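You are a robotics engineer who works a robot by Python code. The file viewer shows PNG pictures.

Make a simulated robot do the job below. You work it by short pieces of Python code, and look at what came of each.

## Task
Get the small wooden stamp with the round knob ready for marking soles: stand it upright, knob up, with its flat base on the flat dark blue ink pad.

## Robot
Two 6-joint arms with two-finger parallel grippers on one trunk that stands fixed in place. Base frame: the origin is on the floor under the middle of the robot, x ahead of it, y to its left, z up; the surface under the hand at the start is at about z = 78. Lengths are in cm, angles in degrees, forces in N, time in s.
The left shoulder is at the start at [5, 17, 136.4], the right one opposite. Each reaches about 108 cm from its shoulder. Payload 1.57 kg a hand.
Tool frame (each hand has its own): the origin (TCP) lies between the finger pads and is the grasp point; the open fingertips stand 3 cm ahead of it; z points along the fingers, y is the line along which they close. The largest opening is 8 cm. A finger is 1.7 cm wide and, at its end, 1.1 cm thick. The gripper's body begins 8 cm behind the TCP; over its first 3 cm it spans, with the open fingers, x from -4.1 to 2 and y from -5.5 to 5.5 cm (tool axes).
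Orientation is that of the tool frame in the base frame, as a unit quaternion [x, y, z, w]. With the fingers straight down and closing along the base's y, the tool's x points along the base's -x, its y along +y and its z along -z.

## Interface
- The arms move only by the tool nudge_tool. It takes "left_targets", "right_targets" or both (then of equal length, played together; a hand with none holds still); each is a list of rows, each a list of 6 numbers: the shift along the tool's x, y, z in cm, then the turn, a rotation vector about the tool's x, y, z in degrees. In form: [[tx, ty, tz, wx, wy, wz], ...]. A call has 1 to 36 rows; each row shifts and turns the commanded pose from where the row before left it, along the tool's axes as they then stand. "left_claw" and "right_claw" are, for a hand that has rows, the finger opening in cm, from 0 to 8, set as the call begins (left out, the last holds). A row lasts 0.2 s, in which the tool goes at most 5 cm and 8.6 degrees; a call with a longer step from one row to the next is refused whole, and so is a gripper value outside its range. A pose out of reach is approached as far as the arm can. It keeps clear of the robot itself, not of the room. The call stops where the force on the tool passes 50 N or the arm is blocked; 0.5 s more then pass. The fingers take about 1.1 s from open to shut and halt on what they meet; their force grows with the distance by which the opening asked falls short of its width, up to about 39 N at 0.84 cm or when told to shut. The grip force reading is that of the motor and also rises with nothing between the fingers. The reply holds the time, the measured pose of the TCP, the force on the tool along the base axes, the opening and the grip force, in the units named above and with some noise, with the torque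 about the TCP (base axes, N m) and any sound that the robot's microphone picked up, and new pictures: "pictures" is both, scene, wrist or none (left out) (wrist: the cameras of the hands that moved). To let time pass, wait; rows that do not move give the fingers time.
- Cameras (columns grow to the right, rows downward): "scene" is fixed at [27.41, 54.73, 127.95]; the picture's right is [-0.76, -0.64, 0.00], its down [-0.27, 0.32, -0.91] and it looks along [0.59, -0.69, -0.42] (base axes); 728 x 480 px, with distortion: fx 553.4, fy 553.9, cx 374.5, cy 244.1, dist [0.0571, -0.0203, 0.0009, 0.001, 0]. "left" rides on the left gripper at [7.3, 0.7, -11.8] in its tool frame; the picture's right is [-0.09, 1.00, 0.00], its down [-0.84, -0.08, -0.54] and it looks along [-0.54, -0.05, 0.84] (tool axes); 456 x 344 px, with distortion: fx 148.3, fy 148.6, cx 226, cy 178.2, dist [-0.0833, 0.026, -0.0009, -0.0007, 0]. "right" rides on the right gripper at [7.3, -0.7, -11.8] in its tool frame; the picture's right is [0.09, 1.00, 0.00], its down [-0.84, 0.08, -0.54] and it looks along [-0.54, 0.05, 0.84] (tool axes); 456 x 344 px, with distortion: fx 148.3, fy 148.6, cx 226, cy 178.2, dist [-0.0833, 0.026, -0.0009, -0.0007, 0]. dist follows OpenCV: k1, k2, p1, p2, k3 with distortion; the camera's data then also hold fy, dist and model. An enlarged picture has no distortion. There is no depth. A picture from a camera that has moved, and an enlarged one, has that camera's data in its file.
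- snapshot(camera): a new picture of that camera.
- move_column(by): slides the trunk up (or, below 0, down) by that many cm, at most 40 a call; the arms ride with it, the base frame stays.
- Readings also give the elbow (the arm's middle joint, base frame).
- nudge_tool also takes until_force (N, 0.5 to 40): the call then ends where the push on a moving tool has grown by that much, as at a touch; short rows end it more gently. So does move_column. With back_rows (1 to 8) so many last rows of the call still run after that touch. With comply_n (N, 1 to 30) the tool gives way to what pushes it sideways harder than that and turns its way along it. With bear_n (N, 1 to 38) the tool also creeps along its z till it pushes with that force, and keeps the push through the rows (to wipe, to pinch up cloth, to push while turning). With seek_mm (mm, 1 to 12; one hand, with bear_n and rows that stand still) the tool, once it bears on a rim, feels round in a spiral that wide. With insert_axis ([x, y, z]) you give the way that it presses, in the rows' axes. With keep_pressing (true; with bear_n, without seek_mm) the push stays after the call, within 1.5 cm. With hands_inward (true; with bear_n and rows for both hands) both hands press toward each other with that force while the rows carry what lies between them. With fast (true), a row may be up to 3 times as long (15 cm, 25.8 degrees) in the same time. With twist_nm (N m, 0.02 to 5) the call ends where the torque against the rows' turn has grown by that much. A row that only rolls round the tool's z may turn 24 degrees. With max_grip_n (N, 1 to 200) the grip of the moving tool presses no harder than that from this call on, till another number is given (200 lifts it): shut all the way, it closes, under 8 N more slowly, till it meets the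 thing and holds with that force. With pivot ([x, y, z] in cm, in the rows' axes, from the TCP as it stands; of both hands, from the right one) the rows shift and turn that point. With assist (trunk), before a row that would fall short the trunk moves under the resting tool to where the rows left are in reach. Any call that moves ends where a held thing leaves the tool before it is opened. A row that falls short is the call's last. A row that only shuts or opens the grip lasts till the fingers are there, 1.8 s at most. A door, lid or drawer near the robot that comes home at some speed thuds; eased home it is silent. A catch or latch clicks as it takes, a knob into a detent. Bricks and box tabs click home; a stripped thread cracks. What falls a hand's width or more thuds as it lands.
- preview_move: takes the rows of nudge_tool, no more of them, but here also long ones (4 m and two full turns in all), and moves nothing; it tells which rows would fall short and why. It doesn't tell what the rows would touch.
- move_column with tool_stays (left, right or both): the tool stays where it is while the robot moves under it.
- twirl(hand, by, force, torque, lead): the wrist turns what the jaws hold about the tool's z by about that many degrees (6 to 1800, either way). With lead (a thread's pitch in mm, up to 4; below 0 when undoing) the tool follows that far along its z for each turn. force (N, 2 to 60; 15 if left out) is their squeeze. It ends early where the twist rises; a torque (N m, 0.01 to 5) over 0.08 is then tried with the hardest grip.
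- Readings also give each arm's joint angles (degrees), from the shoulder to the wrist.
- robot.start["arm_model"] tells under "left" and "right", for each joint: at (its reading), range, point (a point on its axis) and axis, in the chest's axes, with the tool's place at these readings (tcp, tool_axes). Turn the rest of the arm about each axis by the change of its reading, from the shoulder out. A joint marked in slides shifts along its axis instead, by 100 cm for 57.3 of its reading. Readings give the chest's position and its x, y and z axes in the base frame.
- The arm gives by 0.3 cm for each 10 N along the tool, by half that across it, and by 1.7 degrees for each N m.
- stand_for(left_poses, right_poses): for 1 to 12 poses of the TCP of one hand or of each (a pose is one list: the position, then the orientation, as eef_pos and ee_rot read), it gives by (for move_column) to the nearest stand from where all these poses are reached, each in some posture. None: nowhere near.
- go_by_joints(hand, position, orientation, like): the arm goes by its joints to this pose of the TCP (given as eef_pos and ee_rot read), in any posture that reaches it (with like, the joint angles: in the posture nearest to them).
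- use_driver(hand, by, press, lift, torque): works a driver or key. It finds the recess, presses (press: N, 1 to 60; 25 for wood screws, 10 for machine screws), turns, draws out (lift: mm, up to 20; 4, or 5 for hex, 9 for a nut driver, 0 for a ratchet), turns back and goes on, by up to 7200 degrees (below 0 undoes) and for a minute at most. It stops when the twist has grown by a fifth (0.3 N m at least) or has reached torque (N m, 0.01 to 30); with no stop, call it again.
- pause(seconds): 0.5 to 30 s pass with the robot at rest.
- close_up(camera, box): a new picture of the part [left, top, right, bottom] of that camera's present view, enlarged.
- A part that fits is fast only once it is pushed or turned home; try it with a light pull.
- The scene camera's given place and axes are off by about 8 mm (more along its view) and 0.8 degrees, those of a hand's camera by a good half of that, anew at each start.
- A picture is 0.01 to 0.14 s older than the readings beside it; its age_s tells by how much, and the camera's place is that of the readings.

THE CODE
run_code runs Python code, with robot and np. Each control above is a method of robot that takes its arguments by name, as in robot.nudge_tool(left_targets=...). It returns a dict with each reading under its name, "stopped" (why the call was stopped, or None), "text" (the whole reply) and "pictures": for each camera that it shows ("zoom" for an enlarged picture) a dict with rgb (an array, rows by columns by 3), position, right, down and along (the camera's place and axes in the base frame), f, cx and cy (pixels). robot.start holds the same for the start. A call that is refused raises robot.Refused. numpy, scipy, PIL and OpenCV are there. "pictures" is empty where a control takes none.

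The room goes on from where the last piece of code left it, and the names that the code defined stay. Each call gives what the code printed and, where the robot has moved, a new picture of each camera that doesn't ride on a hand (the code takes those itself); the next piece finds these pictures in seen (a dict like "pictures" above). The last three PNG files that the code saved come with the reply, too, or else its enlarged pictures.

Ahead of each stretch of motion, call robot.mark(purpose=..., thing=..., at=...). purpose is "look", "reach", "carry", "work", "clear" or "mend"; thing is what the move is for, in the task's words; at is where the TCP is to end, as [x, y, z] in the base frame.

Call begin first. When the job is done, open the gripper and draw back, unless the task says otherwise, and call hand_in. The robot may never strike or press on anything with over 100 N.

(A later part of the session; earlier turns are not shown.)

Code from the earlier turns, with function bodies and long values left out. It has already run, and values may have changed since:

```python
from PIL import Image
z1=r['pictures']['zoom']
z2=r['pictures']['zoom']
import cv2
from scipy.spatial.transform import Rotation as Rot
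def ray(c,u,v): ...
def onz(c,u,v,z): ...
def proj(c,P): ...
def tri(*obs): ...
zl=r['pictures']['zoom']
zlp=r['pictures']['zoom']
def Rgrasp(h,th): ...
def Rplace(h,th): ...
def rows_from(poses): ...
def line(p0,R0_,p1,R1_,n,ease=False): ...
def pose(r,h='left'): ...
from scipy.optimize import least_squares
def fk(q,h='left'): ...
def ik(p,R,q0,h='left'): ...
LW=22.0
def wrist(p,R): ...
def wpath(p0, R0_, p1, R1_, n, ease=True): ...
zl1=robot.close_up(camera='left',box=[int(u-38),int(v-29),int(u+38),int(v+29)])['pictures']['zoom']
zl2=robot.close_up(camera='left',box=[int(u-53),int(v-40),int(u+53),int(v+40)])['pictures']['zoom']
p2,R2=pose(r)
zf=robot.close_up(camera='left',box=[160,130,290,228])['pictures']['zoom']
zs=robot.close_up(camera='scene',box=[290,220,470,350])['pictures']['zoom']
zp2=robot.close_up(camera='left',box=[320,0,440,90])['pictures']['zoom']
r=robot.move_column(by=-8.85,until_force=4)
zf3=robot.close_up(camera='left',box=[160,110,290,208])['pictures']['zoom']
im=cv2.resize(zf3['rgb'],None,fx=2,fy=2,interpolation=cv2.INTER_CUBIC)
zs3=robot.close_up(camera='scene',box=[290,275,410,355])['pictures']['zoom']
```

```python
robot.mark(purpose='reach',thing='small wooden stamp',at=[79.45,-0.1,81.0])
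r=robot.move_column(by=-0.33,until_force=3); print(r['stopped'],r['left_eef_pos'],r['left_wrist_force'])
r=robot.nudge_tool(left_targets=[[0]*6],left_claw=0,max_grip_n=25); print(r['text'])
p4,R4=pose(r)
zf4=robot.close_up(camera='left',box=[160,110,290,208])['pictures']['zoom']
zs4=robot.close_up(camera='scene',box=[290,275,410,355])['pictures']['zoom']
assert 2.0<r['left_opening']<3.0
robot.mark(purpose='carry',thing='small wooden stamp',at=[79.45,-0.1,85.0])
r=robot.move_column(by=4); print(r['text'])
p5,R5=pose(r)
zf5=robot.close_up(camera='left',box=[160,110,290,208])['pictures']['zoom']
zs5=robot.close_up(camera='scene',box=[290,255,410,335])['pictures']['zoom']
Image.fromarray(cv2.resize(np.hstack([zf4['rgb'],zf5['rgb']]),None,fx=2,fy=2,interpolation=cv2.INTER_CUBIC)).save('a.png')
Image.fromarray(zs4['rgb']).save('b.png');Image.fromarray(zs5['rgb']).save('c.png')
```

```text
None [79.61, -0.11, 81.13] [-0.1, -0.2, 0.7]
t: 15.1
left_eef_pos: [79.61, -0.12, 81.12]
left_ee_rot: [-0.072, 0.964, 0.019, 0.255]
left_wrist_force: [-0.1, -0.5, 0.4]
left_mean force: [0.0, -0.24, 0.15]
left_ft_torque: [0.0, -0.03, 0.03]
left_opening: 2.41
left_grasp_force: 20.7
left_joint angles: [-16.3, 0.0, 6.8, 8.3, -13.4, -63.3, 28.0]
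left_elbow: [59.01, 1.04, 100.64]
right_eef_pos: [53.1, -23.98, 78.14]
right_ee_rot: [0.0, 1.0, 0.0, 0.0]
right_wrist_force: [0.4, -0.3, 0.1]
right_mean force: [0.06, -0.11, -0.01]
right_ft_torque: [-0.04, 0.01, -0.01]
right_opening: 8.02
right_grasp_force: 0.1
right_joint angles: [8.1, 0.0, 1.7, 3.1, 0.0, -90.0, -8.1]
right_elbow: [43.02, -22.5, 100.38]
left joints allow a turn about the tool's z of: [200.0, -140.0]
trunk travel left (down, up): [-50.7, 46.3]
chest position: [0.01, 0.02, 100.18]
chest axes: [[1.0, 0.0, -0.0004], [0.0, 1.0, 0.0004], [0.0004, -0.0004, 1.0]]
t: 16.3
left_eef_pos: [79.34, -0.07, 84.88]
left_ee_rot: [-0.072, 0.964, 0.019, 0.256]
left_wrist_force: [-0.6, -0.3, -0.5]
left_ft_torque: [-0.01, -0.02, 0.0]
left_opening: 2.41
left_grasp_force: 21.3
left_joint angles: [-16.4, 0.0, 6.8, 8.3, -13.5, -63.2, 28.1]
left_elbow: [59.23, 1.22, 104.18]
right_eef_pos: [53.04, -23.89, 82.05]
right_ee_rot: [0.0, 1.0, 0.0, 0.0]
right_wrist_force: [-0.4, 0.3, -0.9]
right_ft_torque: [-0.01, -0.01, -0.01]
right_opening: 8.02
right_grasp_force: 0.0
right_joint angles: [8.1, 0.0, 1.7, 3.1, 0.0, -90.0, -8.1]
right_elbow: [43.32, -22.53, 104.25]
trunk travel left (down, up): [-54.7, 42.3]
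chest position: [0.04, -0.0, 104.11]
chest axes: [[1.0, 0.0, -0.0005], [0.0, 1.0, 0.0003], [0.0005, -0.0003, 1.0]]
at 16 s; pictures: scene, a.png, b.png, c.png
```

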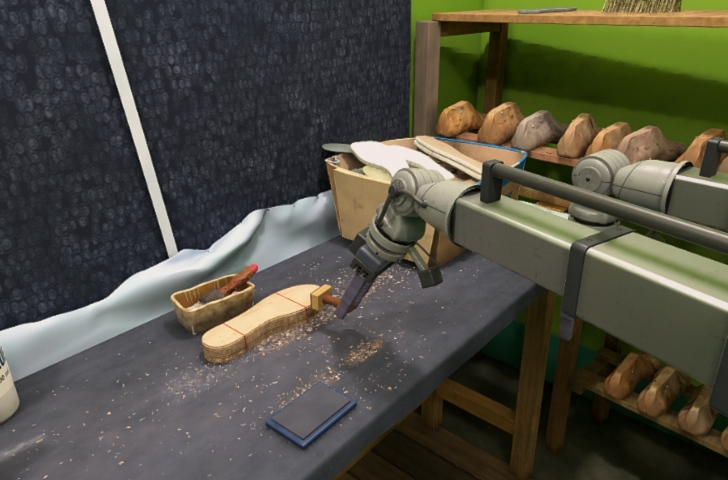

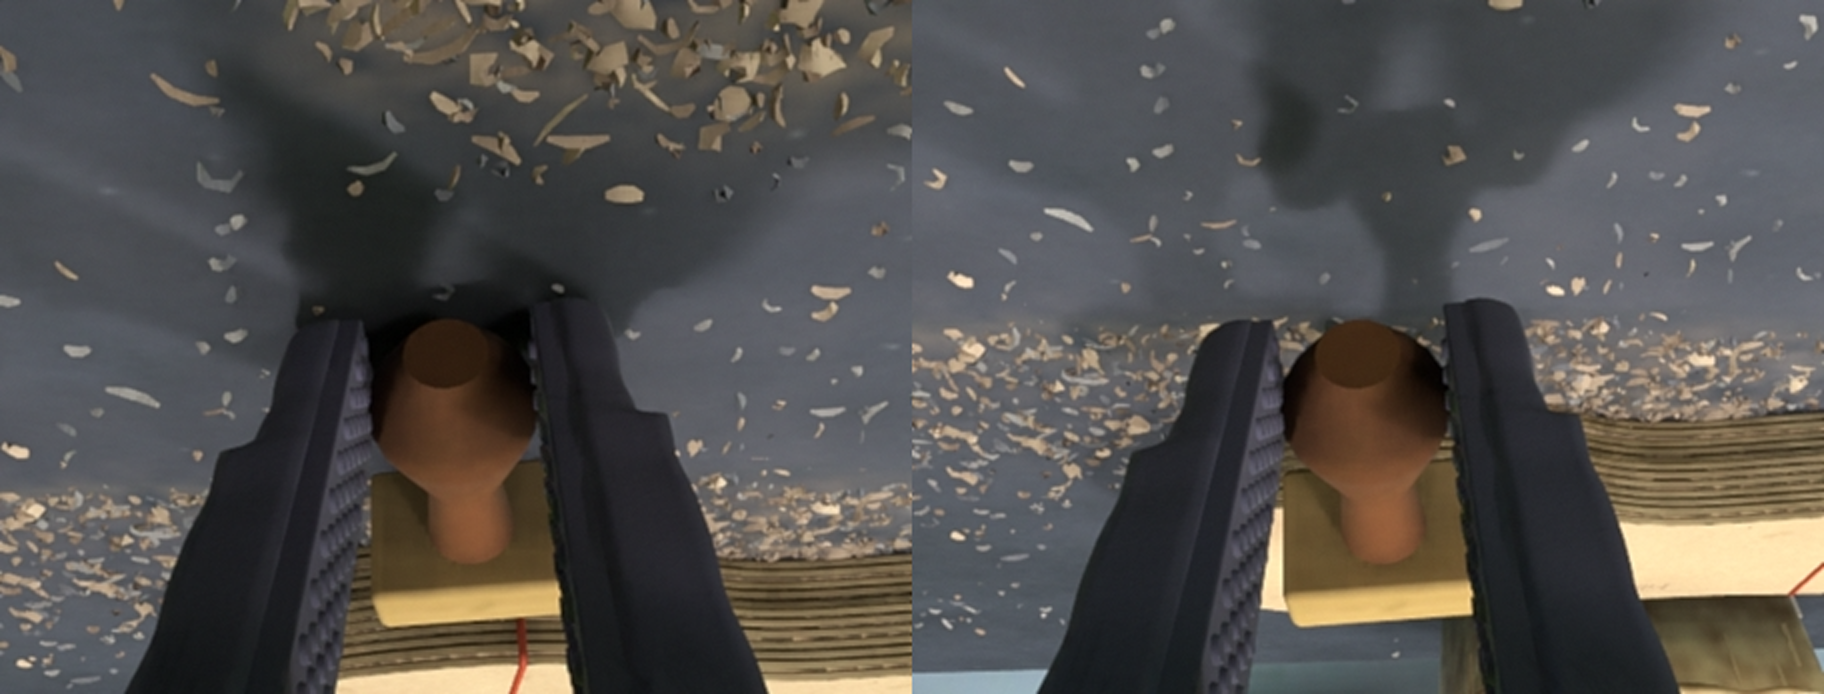

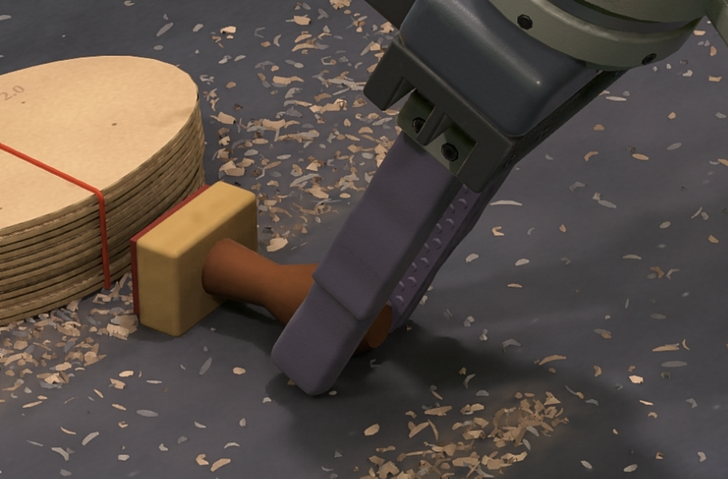

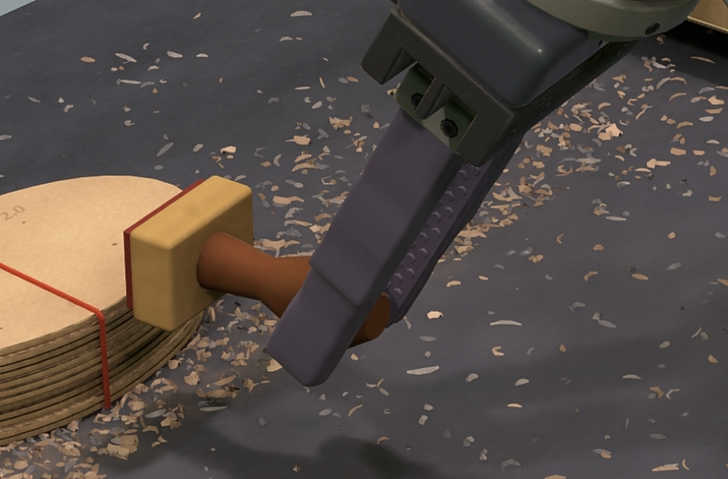

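```python
hd=np.radians(7.8); a_w=np.array([np.cos(hd),np.sin(hd),0]); l_w=np.array([-np.sin(hd),np.cos(hd),0])
a_t=R4.inv().apply(a_w); l_t=R4.inv().apply(l_w); s_t=R4.inv().apply([0,0,1.])
k_t=np.array([0,0,2.1]); b_t=k_t+5.75*a_t
corn=np.array([k_t+d*a_t+i*1.9*l_t+j*1.35*s_t for d in (4.2,5.75) for i in (-1,1) for j in (-1,1)])
def Rplace2(h):
    h=np.radians(h); A=np.array([0,0,-1.]); Lv=-np.array([-np.sin(h),np.cos(h),0]); Sv=np.cross(A,Lv)
    return Rot.from_matrix(np.stack([A,Lv,Sv],1)@np.stack([a_t,l_t,s_t],1).T)
padc=np.array([71.0,16.5,79.2])
Rp=Rplace2(90); pp=padc-Rp.apply(b_t); print(pp,Rp.as_quat())
q5=np.array(r['left_joint angles'])
def show(path):
    q=q5
    for P,Q in path:
        q,zz,c=ik(P,Q,q); C=P+Q.apply(corn); i=C[:,2].argmin()
        print(P,'low',C[i],'maxx %.1f'%C[:,0].max(),'cam',P+Q.apply([7.3,.7,-11.8]),q[[0,2,4,5,6]])
path=wpath(p5,R5,pp,Rp,20); show(path)
```

```text
[70.99 14.67 85.99] [ 0.61  0.61  0.36 -0.35]
[79.34 -0.07 84.88] low [84.28  2.54 81.71] maxx 86.3 cam [67.18 -1.19 91.5 ] [-16.37   7.54 -13.51 -63.29  28.13]
[79.1   0.35 84.54] low [85.93 -0.75 81.09] maxx 86.0 cam [67.16 -0.54 91.59] [-16.12   7.64 -13.29 -65.25  24.87]
[78.81  0.87 84.18] low [85.41 -0.39 80.36] maxx 85.6 cam [67.17  0.24 91.73] [-15.85   7.77 -13.23 -67.69  20.97]
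[78.46  1.48 83.81] low [84.77  0.06 79.58] maxx 85.2 cam [67.22  1.09 91.97] [-15.59   7.93 -13.42 -70.54  16.56]
[78.07  2.17 83.49] low [84.02  0.61 78.81] maxx 84.8 cam [67.33  2.   92.3 ] [-15.37   8.11 -13.94 -73.73  11.73]
[77.64  2.93 83.25] low [83.15  1.27 78.09] maxx 84.4 cam [67.51  2.91 92.76] [-15.22   8.3  -14.86 -77.18   6.56]
[77.18  3.73 83.13] low [82.19  2.04 77.49] maxx 83.8 cam [67.77  3.81 93.34] [-15.14   8.51 -16.21 -80.8    1.1 ]
[76.7   4.59 83.16] low [81.13  2.93 77.05] maxx 83.2 cam [68.09  4.64 94.06] [-15.15   8.71 -18.   -84.48  -4.61]
[76.2   5.47 83.35] low [80.    3.93 76.8 ] maxx 82.5 cam [68.47  5.4  94.9 ] [-15.24   8.9  -20.24 -88.13 -10.56]
[75.68  6.38 83.72] low [78.83  5.03 76.79] maxx 81.8 cam [68.9   6.06 95.84] [-15.4    9.07 -22.89 -91.64 -16.73]
[75.16  7.3  84.27] low [77.62  6.23 77.02] maxx 80.9 cam [69.35  6.61 96.87] [-15.64   9.21 -25.94 -94.9  -23.1 ]
[74.64  8.22 84.98] low [76.43  7.5  77.5 ] maxx 80.0 cam [69.8   7.06 97.95] [-15.92   9.3  -29.33 -97.84 -29.64]
[74.13  9.13 85.83] low [75.26  8.82 78.19] maxx 79.1 cam [70.22  7.39 99.05] [ -16.23    9.34  -32.98 -100.38  -36.29]
[73.63 10.02 86.78] low [74.15 10.17 79.07] maxx 78.2 cam [ 70.61   7.64 100.13] [ -16.55    9.34  -36.81 -102.45  -42.97]
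[73.14 10.87 87.8 ] low [73.11 11.52 80.1 ] maxx 77.2 cam [ 70.93   7.81 101.17] [ -16.86    9.28  -40.7  -104.02  -49.57]
[72.68 11.68 88.84] low [72.16 12.83 81.22] maxx 76.3 cam [ 71.19   7.91 102.13] [ -17.15    9.18  -44.54 -105.11  -55.97]
[72.26 12.43 89.87] low [71.32 14.07 82.37] maxx 75.5 cam [ 71.37   7.97 103.  ] [ -17.41    9.05  -48.21 -105.73  -62.02]
[71.87 13.12 90.84] low [70.59 15.22 83.51] maxx 74.7 cam [ 71.48   8.   103.75] [ -17.63    8.89  -51.59 -105.97  -67.6 ]
[71.52 13.73 91.72] low [69.98 16.25 84.58] maxx 74.0 cam [ 71.54   8.02 104.39] [ -17.8     8.72  -54.6  -105.89  -72.58]
[71.23 14.25 92.48] low [69.48 17.14 85.53] maxx 73.4 cam [ 71.55   8.02 104.9 ] [ -17.93    8.55  -57.14 -105.62  -76.83]
[70.99 14.67 93.1 ] low [69.1  17.85 86.32] maxx 72.9 cam [ 71.53   8.03 105.29] [ -18.02    8.4   -59.18 -105.26  -80.27]
at 16 s; pictures: none, as the robot has not moved
```

```python
def hpr(R):
    z=R.apply([0,0,1]); h=np.degrees(np.arctan2(z[1],z[0])); th=np.degrees(np.arcsin(-z[2])); ro=np.degrees((Rgrasp(h,th).inv()*R).as_rotvec()[2]); return np.array([h,th,ro])
def fromhpr(v): return Rgrasp(v[0],v[1])*Rot.from_rotvec([0,0,np.radians(v[2])])
e0=hpr(R5); e1=hpr(Rp); print(e0,e1,hpr(path[10][1]))
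e1[2]%=360
n=21; wz=wrist(p5,R5)[2]; path2=[]
for t in np.linspace(0,1,n+1):
    s=.6*t+.4*(3*t*t-2*t**3); sp=1-(1-s)**1.6
    Q=fromhpr([e0[0]+(e1[0]-e0[0])*s,e0[1]+(e1[1]-e0[1])*sp,e0[2]+(e1[2]-e0[2])*s])
    P=p5+(pp-p5)*s; P[2]=wz+LW*Q.apply([0,0,1])[2]; path2.append((P,Q))
show(path2); rows=rows_from(path2); print(np.linalg.norm(np.array(rows)[:,3:],axis=1))
print(robot.preview_move(left_targets=rows)['text'])
```

```text
[ 8.52 60.26 -0.03] [ 89.58  29.63 179.15] [ 85.38  63.63 122.98]
[79.34 -0.07 84.88] low [84.28  2.54 81.71] maxx 86.3 cam [67.18 -1.19 91.5 ] [-16.37   7.54 -13.51 -63.29  28.13]
[79.08  0.39 85.18] low [84.54 -0.82 82.04] maxx 86.1 cam [66.76 -0.58 91.53] [-16.63   7.37 -15.73 -62.68  25.95]
[78.78  0.92 85.53] low [84.23 -0.33 82.4 ] maxx 85.8 cam [66.32  0.1  91.62] [-16.95   7.18 -18.43 -62.2   23.48]
[78.44  1.52 85.93] low [83.87  0.25 82.78] maxx 85.4 cam [65.87  0.83 91.81] [-17.34   7.01 -21.56 -61.98  20.74]
[78.07  2.18 86.38] low [83.46  0.92 83.15] maxx 85.2 cam [65.43  1.6  92.12] [-17.8    6.84 -25.08 -62.11  17.71]
[77.67  2.88 86.87] low [82.99  1.68 83.51] maxx 84.9 cam [65.02  2.38 92.59] [-18.3    6.71 -28.86 -62.68  14.36]
[77.25  3.63 87.4 ] low [82.47  2.54 83.84] maxx 84.5 cam [64.64  3.13 93.22] [-18.83   6.6  -32.77 -63.77  10.6 ]
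[76.8   4.41 87.95] low [83.4   3.16 84.12] maxx 84.1 cam [64.32  3.84 94.03] [-19.36   6.54 -36.67 -65.4    6.36]
[76.35  5.22 88.51] low [82.73  4.15 84.29] maxx 83.7 cam [64.08  4.46 95.  ] [-19.86   6.52 -40.42 -67.53   1.58]
[75.88  6.04 89.08] low [81.98  5.25 84.41] maxx 83.2 cam [63.94  4.98 96.11] [-20.3    6.55 -43.89 -70.12  -3.76]
[75.4   6.88 89.64] low [81.15  6.45 84.49] maxx 82.6 cam [63.92  5.39 97.33] [-20.66   6.62 -47.03 -73.08  -9.66]
[74.92  7.72 90.19] low [80.21  7.72 84.55] maxx 82.0 cam [64.05  5.68 98.59] [-20.91   6.73 -49.79 -76.31 -16.04]
[74.45  8.56 90.71] low [79.19  9.04 84.62] maxx 81.3 cam [64.35  5.89 99.86] [-21.04   6.87 -52.15 -79.7  -22.82]
[73.98  9.39 91.19] low [78.07 10.37 84.7 ] maxx 80.5 cam [ 64.81   6.02 101.07] [-21.05   7.04 -54.13 -83.17 -29.88]
[73.52 10.2  91.62] low [76.88 11.67 84.82] maxx 79.6 cam [ 65.44   6.13 102.17] [-20.93   7.22 -55.74 -86.62 -37.08]
[73.08 10.98 92.01] low [75.64 12.91 84.98] maxx 78.7 cam [ 66.22   6.25 103.12] [-20.69   7.42 -57.01 -89.98 -44.29]
[72.66 11.72 92.34] low [74.39 14.05 85.17] maxx 77.7 cam [ 67.1   6.4 103.9] [-20.36   7.61 -57.97 -93.18 -51.36]
[72.26 12.43 92.61] low [73.16 15.07 85.4 ] maxx 76.7 cam [ 68.04   6.62 104.5 ] [-19.95   7.8  -58.66 -96.17 -58.17]
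[71.89 13.08 92.82] low [71.98 15.97 85.65] maxx 75.7 cam [ 69.     6.9  104.92] [-19.49   7.98 -59.09 -98.9  -64.58]
[71.55 13.68 92.97] low [70.9  16.73 85.9 ] maxx 74.7 cam [ 69.93   7.24 105.17] [ -18.99    8.14  -59.3  -101.35  -70.47]
[71.25 14.21 93.06] low [69.93 17.35 86.13] maxx 73.7 cam [ 70.78   7.62 105.29] [ -18.5     8.28  -59.32 -103.48  -75.73]
[70.99 14.67 93.1 ] low [69.1  17.85 86.32] maxx 72.9 cam [ 71.53   8.03 105.29] [ -18.02    8.4   -59.18 -105.26  -80.27]
[3.95 4.62 5.24 5.82 6.35 6.83 7.25 7.62 7.92 8.15 8.3  8.37 8.36 8.25
 8.05 7.76 7.37 6.88 6.3  5.63 4.86]
every row is in reach
at 16 s; pictures: scene
```

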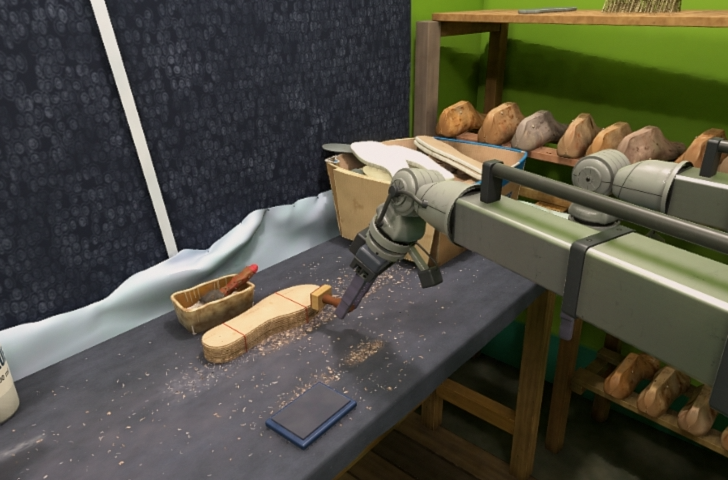

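```python
robot.mark(purpose='carry',thing='small wooden stamp',at=[float(v) for v in pp])
r=robot.nudge_tool(left_targets=rows,pictures='wrist'); print(r['text'])
p6,R6=pose(r); print('axis',R6.apply(a_t),'base',p6+R6.apply(b_t))
L6=r['pictures']['left']; Image.fromarray(L6['rgb']).resize((912,688)).save('a.png')
zf6=robot.close_up(camera='left',box=[160,110,290,208])['pictures']['zoom']
Image.fromarray(np.hstack([zf5['rgb'],zf6['rgb']])).save('b.png')
zs6=robot.close_up(camera='scene',box=[220,290,400,455])['pictures']['zoom']; Image.fromarray(cv2.resize(zs6['rgb'],None,fx=2,fy=2,interpolation=cv2.INTER_CUBIC)).save('c.png')
```

```text
t: 18.2
left_eef_pos: [76.84, 4.23, 87.97]
left_ee_rot: [0.164, 0.917, 0.244, 0.27]
left_wrist_force: [0.7, 0.6, 0.0]
left_ft_torque: [-0.01, 0.01, -0.02]
left_opening: 0.88
left_grasp_force: 0.0
left_joint angles: [-19.2, 0.0, 5.7, 7.2, -35.7, -64.7, 7.2]
left_elbow: [54.53, -0.45, 104.26]
right_eef_pos: [53.03, -23.89, 82.06]
right_ee_rot: [0.0, 1.0, 0.0, 0.0]
right_wrist_force: [-0.1, -0.5, -0.5]
right_ft_torque: [0.0, 0.03, 0.01]
right_opening: 8.02
right_grasp_force: 0.1
right_joint angles: [8.1, 0.0, 1.7, 3.1, 0.0, -90.0, -8.1]
right_elbow: [43.32, -22.53, 104.25]
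left joints allow a turn about the tool's z of: [180.0, -160.0]
trunk travel left (down, up): [-54.7, 42.3]
chest position: [0.03, -0.0, 104.12]
chest axes: [[1.0, 0.0, -0.0004], [0.0, 1.0, 0.0003], [0.0004, -0.0003, 1.0]]
stopped in row 7 (left hand): the held thing left the tool; the commanded pose is now the measured one
axis [ 0.98 -0.21 -0.01] base [83.67  3.78 86.37]
at 18 s; pictures: scene, a.png, b.png, c.png
```

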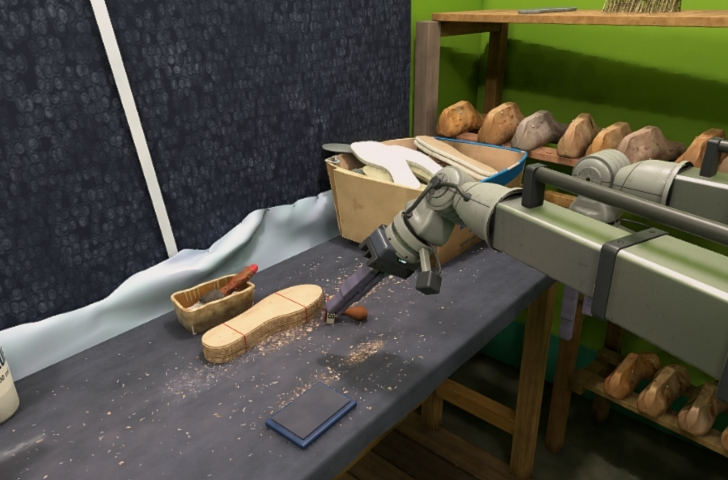

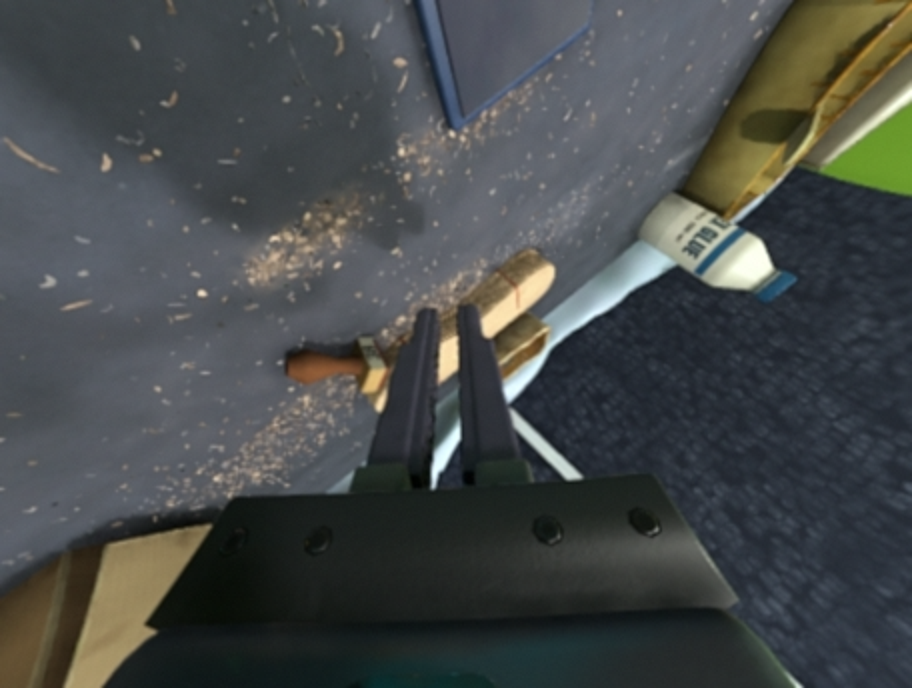

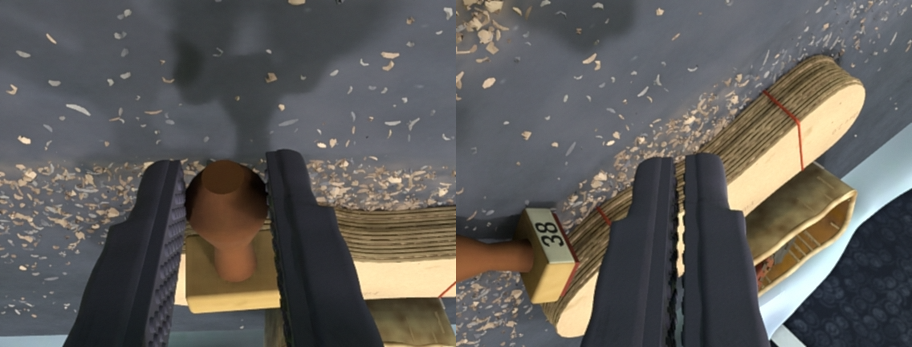

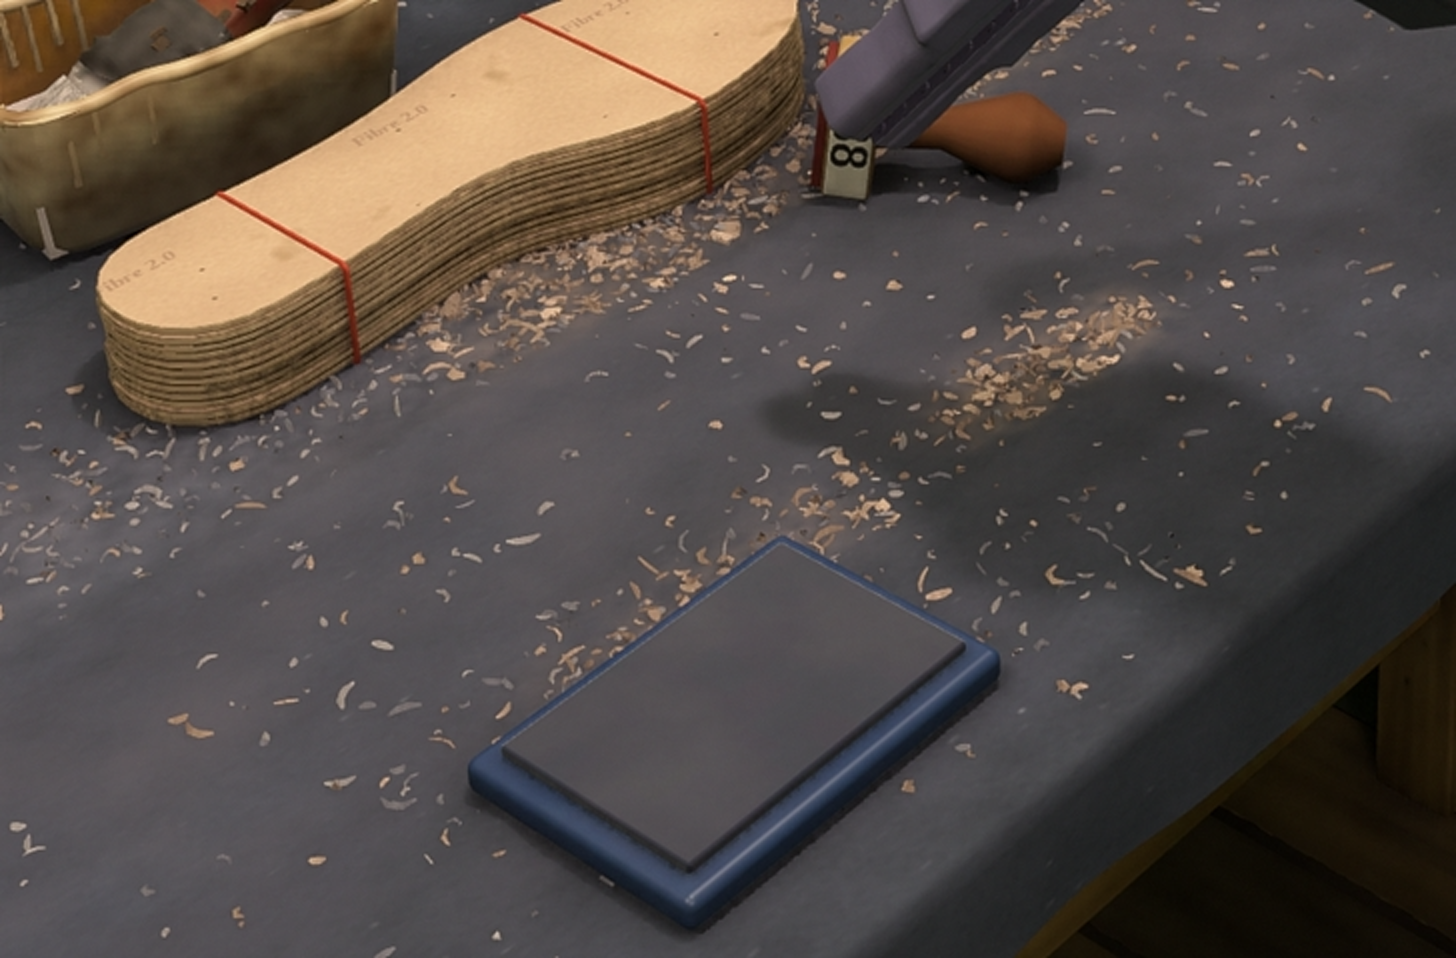

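```python
def up(im,k=2): return cv2.resize(im,None,fx=k,fy=k,interpolation=cv2.INTER_CUBIC)
zl7=robot.close_up(camera='left',box=[128,150,214,215])['pictures']['zoom']; Image.fromarray(up(zl7['rgb'])).save('a.png')
zs7=robot.close_up(camera='scene',box=[285,275,405,355])['pictures']['zoom']; Image.fromarray(zs7['rgb']).save('b.png')
R7=robot.snapshot(camera='right')['pictures']['right']
u,v=proj(R7,[82,-2,79.5])[0]; print(u,v)
zr7=robot.close_up(camera='right',box=[int(u-38),int(v-29),int(u+38),int(v+29)])['pictures']['zoom']; Image.fromarray(up(zr7['rgb'])).save('c.png')
zl7b=robot.close_up(camera='left',box=[90,70,230,175])['pictures']['zoom']
```

```text
307.6654613838211 283.03416701538123
at 18 s; pictures: a.png, b.png, c.png
```

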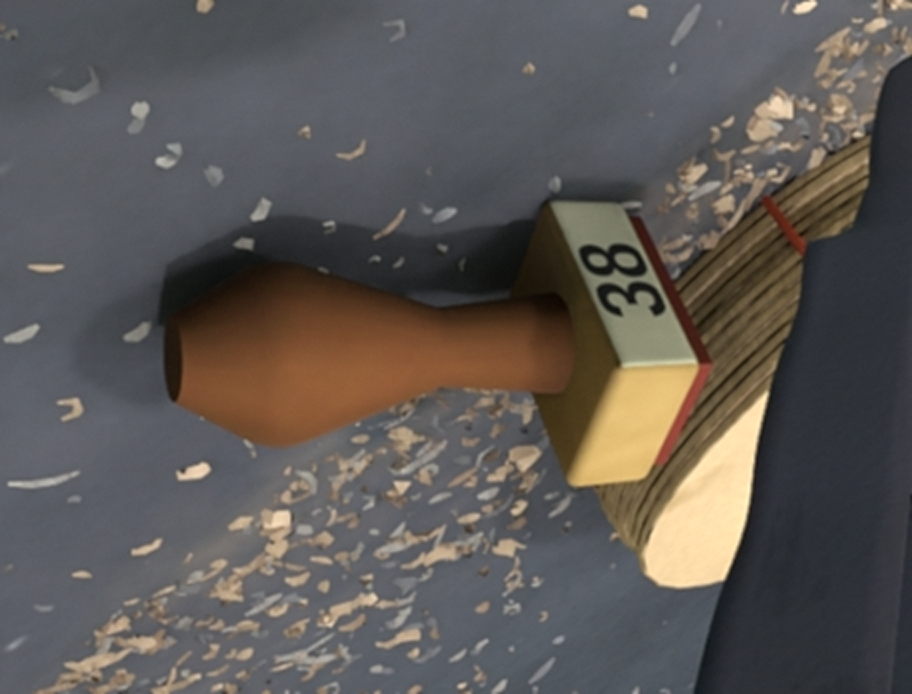

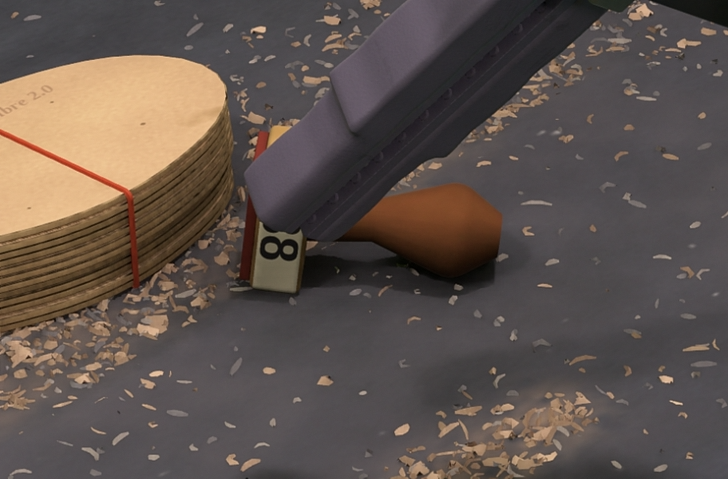

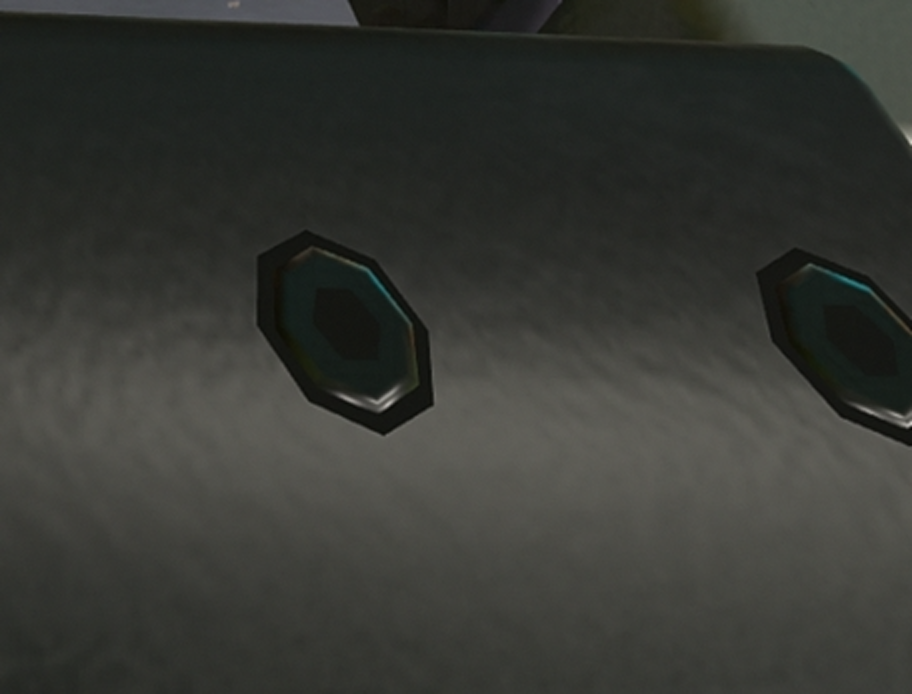

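```python
pL1,RL1=np.array([79.4,-0.15,117.22]),Rot.from_quat([-0.072,0.963,0.018,0.258])
cams={'zl':(zl,0),'zl1':(zl1,1),'zl2':(zl2,2),'zp2':(zp2,2),'zf3':(zf3,3),'zf5':(zf5,4),'zl7':(zl7,5),'zl7b':(zl7b,5),'zlp':(zlp,0),'z1':(z1,-1),'zs':(zs,-1),'z2':(z2,-1)}
res=0.04; X0,Y0=64,-12; NX,NY=600,900
gx,gy=np.meshgrid(X0+res*np.arange(NX),Y0+res*np.arange(NY)); G=np.stack([gx.ravel(),gy.ravel(),np.full(gx.size,78.)],1)
def pj(c,P):
    P=np.atleast_2d(P)-c['position']; z=P@c['along']; return np.stack([P@c['right']/z*c['f']+c['cx'],P@c['down']/z*c['f']+c['cy']],1)
off={k:(np.array([-1.9,.9,0]) if v[1]<0 else np.zeros(3)) for k,v in cams.items()}
rect={}
for k,(c,_) in cams.items():
    uv=pj(c,G+off[k]).reshape(NY,NX,2).astype(np.float32); rect[k]=cv2.remap(c['rgb'],uv[...,0],uv[...,1],cv2.INTER_LINEAR)
def hp(im):
    g=np.log(im[...,0].astype(np.float32)+10); return cv2.GaussianBlur(g,(0,0),1.2)-cv2.GaussianBlur(g,(0,0),6)
H={k:hp(v) for k,v in rect.items()}; V={k:cv2.erode((v.sum(2)>0).astype(np.uint8),np.ones((61,61),np.uint8)) for k,v in rect.items()}
M=[]; ks=list(cams); w=24; sr=22
for i,a in enumerate(ks):
  for b in ks[i+1:]:
    if cams[a][1]==cams[b][1]: continue
    m=[]
    for y in range(w+sr,NY-w-sr,24):
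      for x in range(w+sr,NX-w-sr,24):
        if not(V[a][y,x] and V[b][y,x]): continue
        T=H[a][y-w:y+w+1,x-w:x+w+1]
        if T.std()<0.025: continue
        S=cv2.matchTemplate(H[b][y-w-sr:y+w+sr+1,x-w-sr:x+w+sr+1],T,cv2.TM_CCOEFF_NORMED); _,mx,_,loc=cv2.minMaxLoc(S)
        if mx>0.85 and 0<loc[0]<2*sr and 0<loc[1]<2*sr: m.append((x,y,loc[0]-sr,loc[1]-sr))
    if len(m)>=4:
        m=np.array(m); md=np.median(m[:,2:],0); m=m[np.linalg.norm(m[:,2:]-md,axis=1)<6]
        print(a,b,len(m),md*res)
        for x,y,dx,dy in m:
            M.append((a,b,pj(cams[a][0],np.array([X0+res*x,Y0+res*y,78])+off[a])[0],pj(cams[b][0],np.array([X0+res*(x+dx),Y0+res*(y+dy),78])+off[b])[0]))
print(len(M))
```

```text
zl zl1 80 [-0.2   0.36]
zl zl2 59 [-0.28  0.48]
zl zf3 13 [-0.44  0.32]
zl zf5 62 [-0.28  0.32]
zl zl7 14 [-0.24  0.32]
zl zl7b 81 [-0.32  0.32]
zl z1 66 [-0.24  0.48]
zl zs 79 [-0.2   0.62]
zl z2 6 [-0.04  0.16]
zl1 zl2 61 [-0.08  0.08]
zl1 zf5 59 [-0.08  0.  ]
zl1 zl7 10 [-0.04 -0.16]
zl1 zl7b 39 [-0.12  0.  ]
zl1 z1 57 [-0.08  0.16]
zl1 zs 47 [-0.08  0.2 ]
zl2 zf3 4 [ 0.   -0.12]
zl2 zf5 50 [ 0.   -0.16]
zl2 zl7b 29 [-0.04 -0.16]
zl2 z1 34 [0.04 0.12]
zl2 zs 31 [0.04 0.16]
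zp2 zlp 7 [ 0.32 -0.34]
zp2 z2 3 [ 0.36 -0.28]
zf3 zl7b 15 [0.12 0.  ]
zf3 z1 8 [0.4  0.12]
zf5 zl7 5 [-0.04  0.  ]
zf5 zl7b 42 [0. 0.]
zf5 z1 30 [0.04 0.24]
zf5 zs 20 [0.04 0.32]
zl7 z1 13 [-0.16  0.44]
zl7 zs 13 [-0.12  0.44]
zl7b zlp 8 [ 0.32 -0.32]
zl7b z1 46 [0.12 0.08]
zl7b zs 31 [0.24 0.12]
zlp z2 34 [0.12 0.2 ]
1156
at 18 s; pictures: none, as the robot has not moved
```

```python
def corr(c,d):
    B=np.stack([c['right'],c['down'],c['along']],1); B2=B@Rot.from_rotvec(np.radians(d[3:6])).as_matrix()
    o=dict(c); o['position']=np.array(c['position'])+B@d[:3]; o['right'],o['down'],o['along']=B2.T; return o
def back(c,uv,z):
    d=c['along']+((uv[:,:1]-c['cx'])/c['f'])*c['right']+((uv[:,1:]-c['cy'])/c['f'])*c['down']; return c['position']+d*(z-c['position'][2])/d[:,2:]
from collections import defaultdict
Gm=defaultdict(list)
for a,b,u,v in M: Gm[a,b].append(np.r_[u,v])
Gm={k:np.array(v) for k,v in Gm.items()}
def getc(k,x):
    c,i=cams[k]
    return corr(c,x[6:12]) if i<0 else corr(c,x[:6]+x[13+6*i:19+6*i])
def resid(x):
    C={k:getc(k,x) for k in cams}; o=[]
    for (a,b),m in Gm.items(): o.append(((back(C[a],m[:,:2],x[12])-back(C[b],m[:,2:],x[12]))[:,:2]/0.06).ravel())
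    o+= [x[:3]/.3,x[3:6]/.35,x[6:9]/.8,x[9:12]/.7,(x[13:].reshape(-1,6)/[.08,.08,.08,.1,.1,.1]).ravel()]
    return np.concatenate(o)
x0=np.zeros(13+36); x0[12]=78
sol=least_squares(resid,x0,loss='soft_l1'); X=sol.x; sd=np.sqrt(np.diag(np.linalg.inv(sol.jac.T@sol.jac)))
print('hand',X[:6],'scene',X[6:12],'table',X[12],'sd',sd[:13],np.std(sol.fun))
zsC=corr(zs,X[6:12]); zfC=corr(zf,X[:6])
for nm,t,px in (('near outer +x',[.85,3.85,3],(193,274)),('near outer -x',[-.85,3.85,3],(165,250)),('far inner +x',[.85,-2.75,3],(283,208)),('far inner -x',[-.85,-2.75,3],(256,184))):
    print(nm,pj(zsC,p2+R2.apply(t))[0],px)
for t,px in (([.85,-2.75,3],(256,186)),([.85,2.75,3],(637,152)),([-.85,-2.75,3],(277,270)),([-.85,2.75,3],(634,245))): print(pj(zfC,p2+R2.apply(t))[0]*2,px)
c7=getc('zl7',X); s7=corr(zs7,X[6:12])
print('old knob centre',tri((getc('zl2',X),476/2,252/2),(getc('z1',X),437,288),(getc('zf3',X),455/2,380/2)))
print('knob centre',tri((c7,280/2,355/2),(s7,455,231)),'end',tri((c7,172/2,358/2),(s7,500,235)))
print('low corner',tri((c7,545/2,202/2),(s7,300,294)),'low rubber',tri((c7,641/2,217/2),(s7,239,279)))
```

```text
hand [0.05 0.19 0.55 0.66 0.1  0.23] scene [-0.05 -0.41  0.6   0.31 -0.46  0.43] table 77.96278519422411 sd [0.14 0.14 0.28 0.09 0.15 0.11 0.27 0.17 0.39 0.05 0.16 0.08 0.17] 0.3114021416365813
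near outer +x [184.58 275.88] (193, 274)
near outer -x [154.1  248.36] (165, 250)
far inner +x [275.31 209.62] (283, 208)
far inner -x [246.22 183.97] (256, 184)
[268.9  188.09] (256, 186)
[625.2  155.72] (637, 152)
[289.33 283.81] (277, 270)
[626.33 254.81] (634, 245)
old knob centre (array([80.61,  0.16, 79.21]), [0.01, 0.01, 0.02])
knob centre (array([81.5 , -4.29, 79.34]), [0.06, 0.06]) end (array([80.57, -5.15, 79.11]), [0.01, 0.01])
low corner (array([83.94, -0.58, 78.1 ]), [0.04, 0.04]) low rubber (array([85.41,  0.29, 78.4 ]), [0.02, 0.02])
at 18 s; pictures: none, as the robot has not moved
```

```python
def sframe(h,el):
    h,el=np.radians([h,el]); a=np.array([np.cos(h)*np.cos(el),np.sin(h)*np.cos(el),np.sin(el)]); l=np.array([-np.sin(h),np.cos(h),0]); return a,l,np.cross(a,l)
c2=getc('zl2',X); c3=getc('zf3',X); c1=getc('zl1',X); s1=getc('z1',X)
def model(x):
    K0,h0,e0_,K1,h1,e1_,(D,T,W,Hh,E,Ru)=x[:3],x[3],x[4],x[5:8],x[8],x[9],x[10:16]
    a,l,u=sframe(h0,e0_); P=lambda d,i,j:K0+d*a+i*W*l+j*Hh*u
    o=[(c2,K0,(238,126)),(s1,K0,(437,288)),(c3,K0,(227.5,190)),(c2,P(-E,0,0),(234.5,87.5)),(s1,P(-E,0,0),(485,305)),(c3,P(-E,0,0),(224,165)),
       (c2,P(D,1,1),(300,243)),(c2,P(D,-1,1),(198,250)),(c2,P(D,1,-1),(295.5,195.5)),(c2,P(D,-1,-1),(198,203)),(s1,P(D,1,1),(250,224)),(s1,P(D,-1,1),(347,151)),(s1,P(D,1,-1),(253,318)),
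       (c3,P(D,1,-1),(283,220)),(c3,P(D,-1,-1),(185,228)),(c3,P(D,-1,1),(185,287)),(c3,P(D,1,1),(289,279)),(s1,P(D+T,1,1),(208,208)),(s1,P(D+T,1,-1),(212,302)),(c2,P(D+T,-1,1),(202,278)),(c1,P(D+T+Ru,0,.9),(243,293))]
    a,l,u=sframe(h1,e1_); P=lambda d,i,j:K1+d*a+i*Hh*l+j*W*u
    o+=[(c7,K1,(140,177.5)),(s7,K1,(455,231)),(c7,P(-E,0,0),(86,179)),(s7,P(-E,0,0),(500,235)),(c7,P(D,1,-1),(272.5,100)),(s7,P(D,1,-1),(300,295)),(c7,P(D,1,1),(310,183)),(c7,P(D,-1,1),(284,244)),(c7,P(D+T,1,1),(350,181.5)),(c7,P(D+T,-1,1),(323,240)),(s7,P(D+T,1,-1),(249,289))]
    return np.concatenate([(pj(c,p)[0]-px)*((p-c['position'])@c['along'])/c['f'] for c,p,px in o])
so=least_squares(model,[80.6,.16,79.2,7.5,0,81.5,-4.3,79.3,40,7,4.2,1.3,1.85,1.3,1.3,.25]); xs=so.x; print(xs,np.abs(so.fun).max())
K1=xs[5:8]; a1,l1,u1=sframe(xs[8],xs[9])
im=up(zl7['rgb']).copy()
for d in np.arange(-1,4.6,.5):
    u,v=pj(c7,K1+d*a1)[0]*2; cv2.circle(im,(int(u),int(v)),3,(0,255,0),-1); cv2.putText(im,str(d),(int(u)-10,int(v)-8),0,.4,(255,255,255))
Image.fromarray(im).save('a.png')
print('px/cm',2*c7['f']/((K1+3*a1-c7['position'])@c7['along']))
print('soles edge',[onz(s7,*p,77.9) for p in [(136,288),(190,245),(225,210),(234,180)]])
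```

```text
[80.58  0.16 79.23  7.6   1.63 81.54 -4.3  79.3  39.33  8.09  4.02  1.3
  1.88  1.3   1.3   0.36] 0.07697955917550867
px/cm 65.57295688812836
soles edge [array([87.84,  1.92, 77.9 ]), array([88.3 , -0.61, 77.9 ]), array([88.88, -2.58, 77.9 ]), array([89.88, -3.94, 77.9 ])]
at 18 s; pictures: a.png
```

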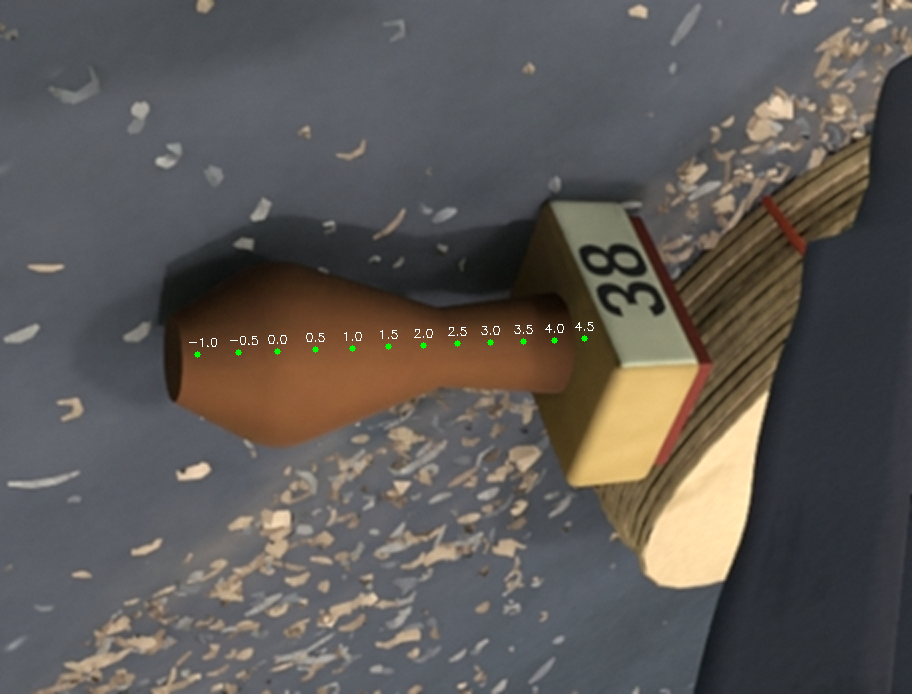

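```python
TZ=77.92
Rg=Rgrasp(xs[8],65); zt=Rg.apply([0,0,1]); N=K1+2.6*a1
tcpz=TZ+0.15+.85*np.cos(np.radians(65))+3*np.sin(np.radians(65))
dd=(tcpz-N[2])/-zt[2]; pg=N-dd*zt; print(N,pg,dd,'corner d',(pg+Rg.apply([-.85,0,3])-K1)@a1)
def hpath(p0,Ra,p1,Rb,n,ro=None,pw=1.0):
    e0=hpr(Ra); e1=hpr(Rb)
    if ro is not None: e1[2]+=360*np.round((ro-e1[2])/360)
    wz=wrist(p0,Ra)[2]; o=[]
    for t in np.linspace(0,1,n+1):
        s=.6*t+.4*(3*t*t-2*t**3); sp=1-(1-s)**pw
        Q=fromhpr([e0[0]+(e1[0]-e0[0])*s,e0[1]+(e1[1]-e0[1])*sp,e0[2]+(e1[2]-e0[2])*s])
        P=p0+(np.array(p1)-p0)*s; P[2]=wz+LW*Q.apply([0,0,1])[2]; o.append((P,Q))
    return o
path3=wpath(p6,R6,pg,Rg,6); q=np.array(r['left_joint angles'])
for P,Q in path3:
    q,_,_=ik(P,Q,q); print(P,q,'tips',P+Q.apply([.85,-2.8,3]),P+Q.apply([.85,2.8,3]))
print(np.linalg.norm(np.array(rows_from(path3))[:,3:],axis=1)); print(robot.preview_move(left_targets=rows_from(path3))['text'])
```

```text
[83.53 -2.66 79.67] [82.99 -3.1  81.15] 1.6353478449133374 corner d 3.810131345822177
[76.84  4.23 87.97] [-19.22   0.     6.53   6.53 -35.67 -64.89   7.13] tips [77.41  3.36 83.91] [78.36  7.99 86.91]
[77.58  3.35 87.5 ] [-19.66   0.     7.02   7.02 -34.83 -67.23  14.09] tips [78.29  2.26 83.52] [78.7   7.16 86.19]
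[78.66  2.06 86.8 ] [-20.1    0.     7.73   7.73 -33.08 -70.29  23.99] tips [79.61  0.69 82.95] [79.21  5.85 85.1 ]
[79.92  0.56 85.98] [-20.35   0.     8.51   8.51 -30.41 -73.26  35.16] tips [81.18 -1.05 82.33] [79.82  4.17 83.84]
[81.17 -0.93 85.2 ] [-20.38   0.     9.23   9.23 -27.2  -75.55  46.12] tips [82.79 -2.71 81.77] [80.48  2.32 82.65]
[82.25 -2.22 84.59] [-20.27   0.     9.81   9.81 -24.11 -76.97  55.49] tips [84.19 -4.07 81.36] [81.12  0.61 81.7 ]
[82.99 -3.1  84.21] [-20.14   0.    10.17  10.17 -21.87 -77.64  61.85] tips [85.15 -4.95 81.13] [81.6  -0.62 81.13]
[ 7.34 10.72 12.41 12.41 10.72  7.34]
every row is in reach
at 18 s; pictures: scene
```

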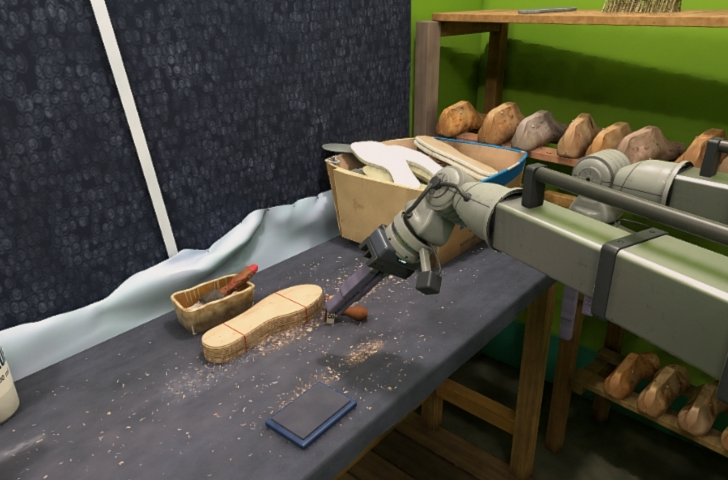

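```python
robot.mark(purpose='mend',thing='small wooden stamp',at=[float(v) for v in pg])
r=robot.move_column(by=2); p,Rr=pose(r); print(p)
pa=np.array([(p[0]+p6[0])/2,(p[1]+p6[1])/2,p[2]])
r=robot.nudge_tool(left_targets=rows_from(wpath(pa,Rr,pg,Rg,10)),left_claw=4.5); print(r['text'])
p8,R8=pose(r); print(p8-pg,hpr(R8))
zf8=robot.close_up(camera='left',box=[165,90,285,181])['pictures']['zoom']; c8=corr(zf8,X[:6])
im=up(zf8['rgb']).copy()
for d in (-1.3,0,2.6,4.02):
    u,v=pj(c8,K1+d*a1)[0]*2; cv2.circle(im,(int(u),int(v)),3,(0,255,0),-1)
for i in (-1,1):
  for j in (-1,1):
    u,v=pj(c8,K1+4.02*a1+1.3*i*l1+1.88*j*u1)[0]*2; cv2.circle(im,(int(u),int(v)),3,(0,255,0),-1)
Image.fromarray(im).save('a.png')
zs8=robot.close_up(camera='scene',box=[290,260,410,340])['pictures']['zoom']; Image.fromarray(zs8['rgb']).save('b.png')
```

```text
[76.91  4.3  89.85]
t: 21.6
left_eef_pos: [83.03, -3.16, 86.14]
left_ee_rot: [-0.329, 0.919, 0.072, 0.205]
left_wrist_force: [0.0, 0.7, -0.1]
left_ft_torque: [0.02, 0.01, 0.01]
left_opening: 4.46
left_grasp_force: 0.1
left_joint angles: [-20.2, 0.0, 9.4, 10.8, -22.0, -77.6, 62.2]
left_elbow: [66.1, -5.35, 106.18]
right_eef_pos: [53.04, -23.95, 84.1]
right_ee_rot: [0.0, 1.0, 0.0, 0.0]
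right_wrist_force: [-0.7, -0.9, 1.3]
right_ft_torque: [-0.02, 0.03, -0.02]
right_opening: 8.02
right_grasp_force: 0.0
right_joint angles: [8.1, 0.0, 1.7, 3.2, 0.0, -90.0, -8.1]
right_elbow: [42.97, -22.35, 106.31]
left joints allow a turn about the tool's z of: [230.0, -110.0]
trunk travel left (down, up): [-56.7, 40.3]
chest position: [0.05, -0.02, 106.11]
chest axes: [[1.0, 0.0, -0.0006], [0.0, 1.0, 0.0004], [0.0006, -0.0004, 1.0]]
[ 0.04 -0.06  4.99] [39.05 64.9  -0.34]
at 22 s; pictures: scene, a.png, b.png
```

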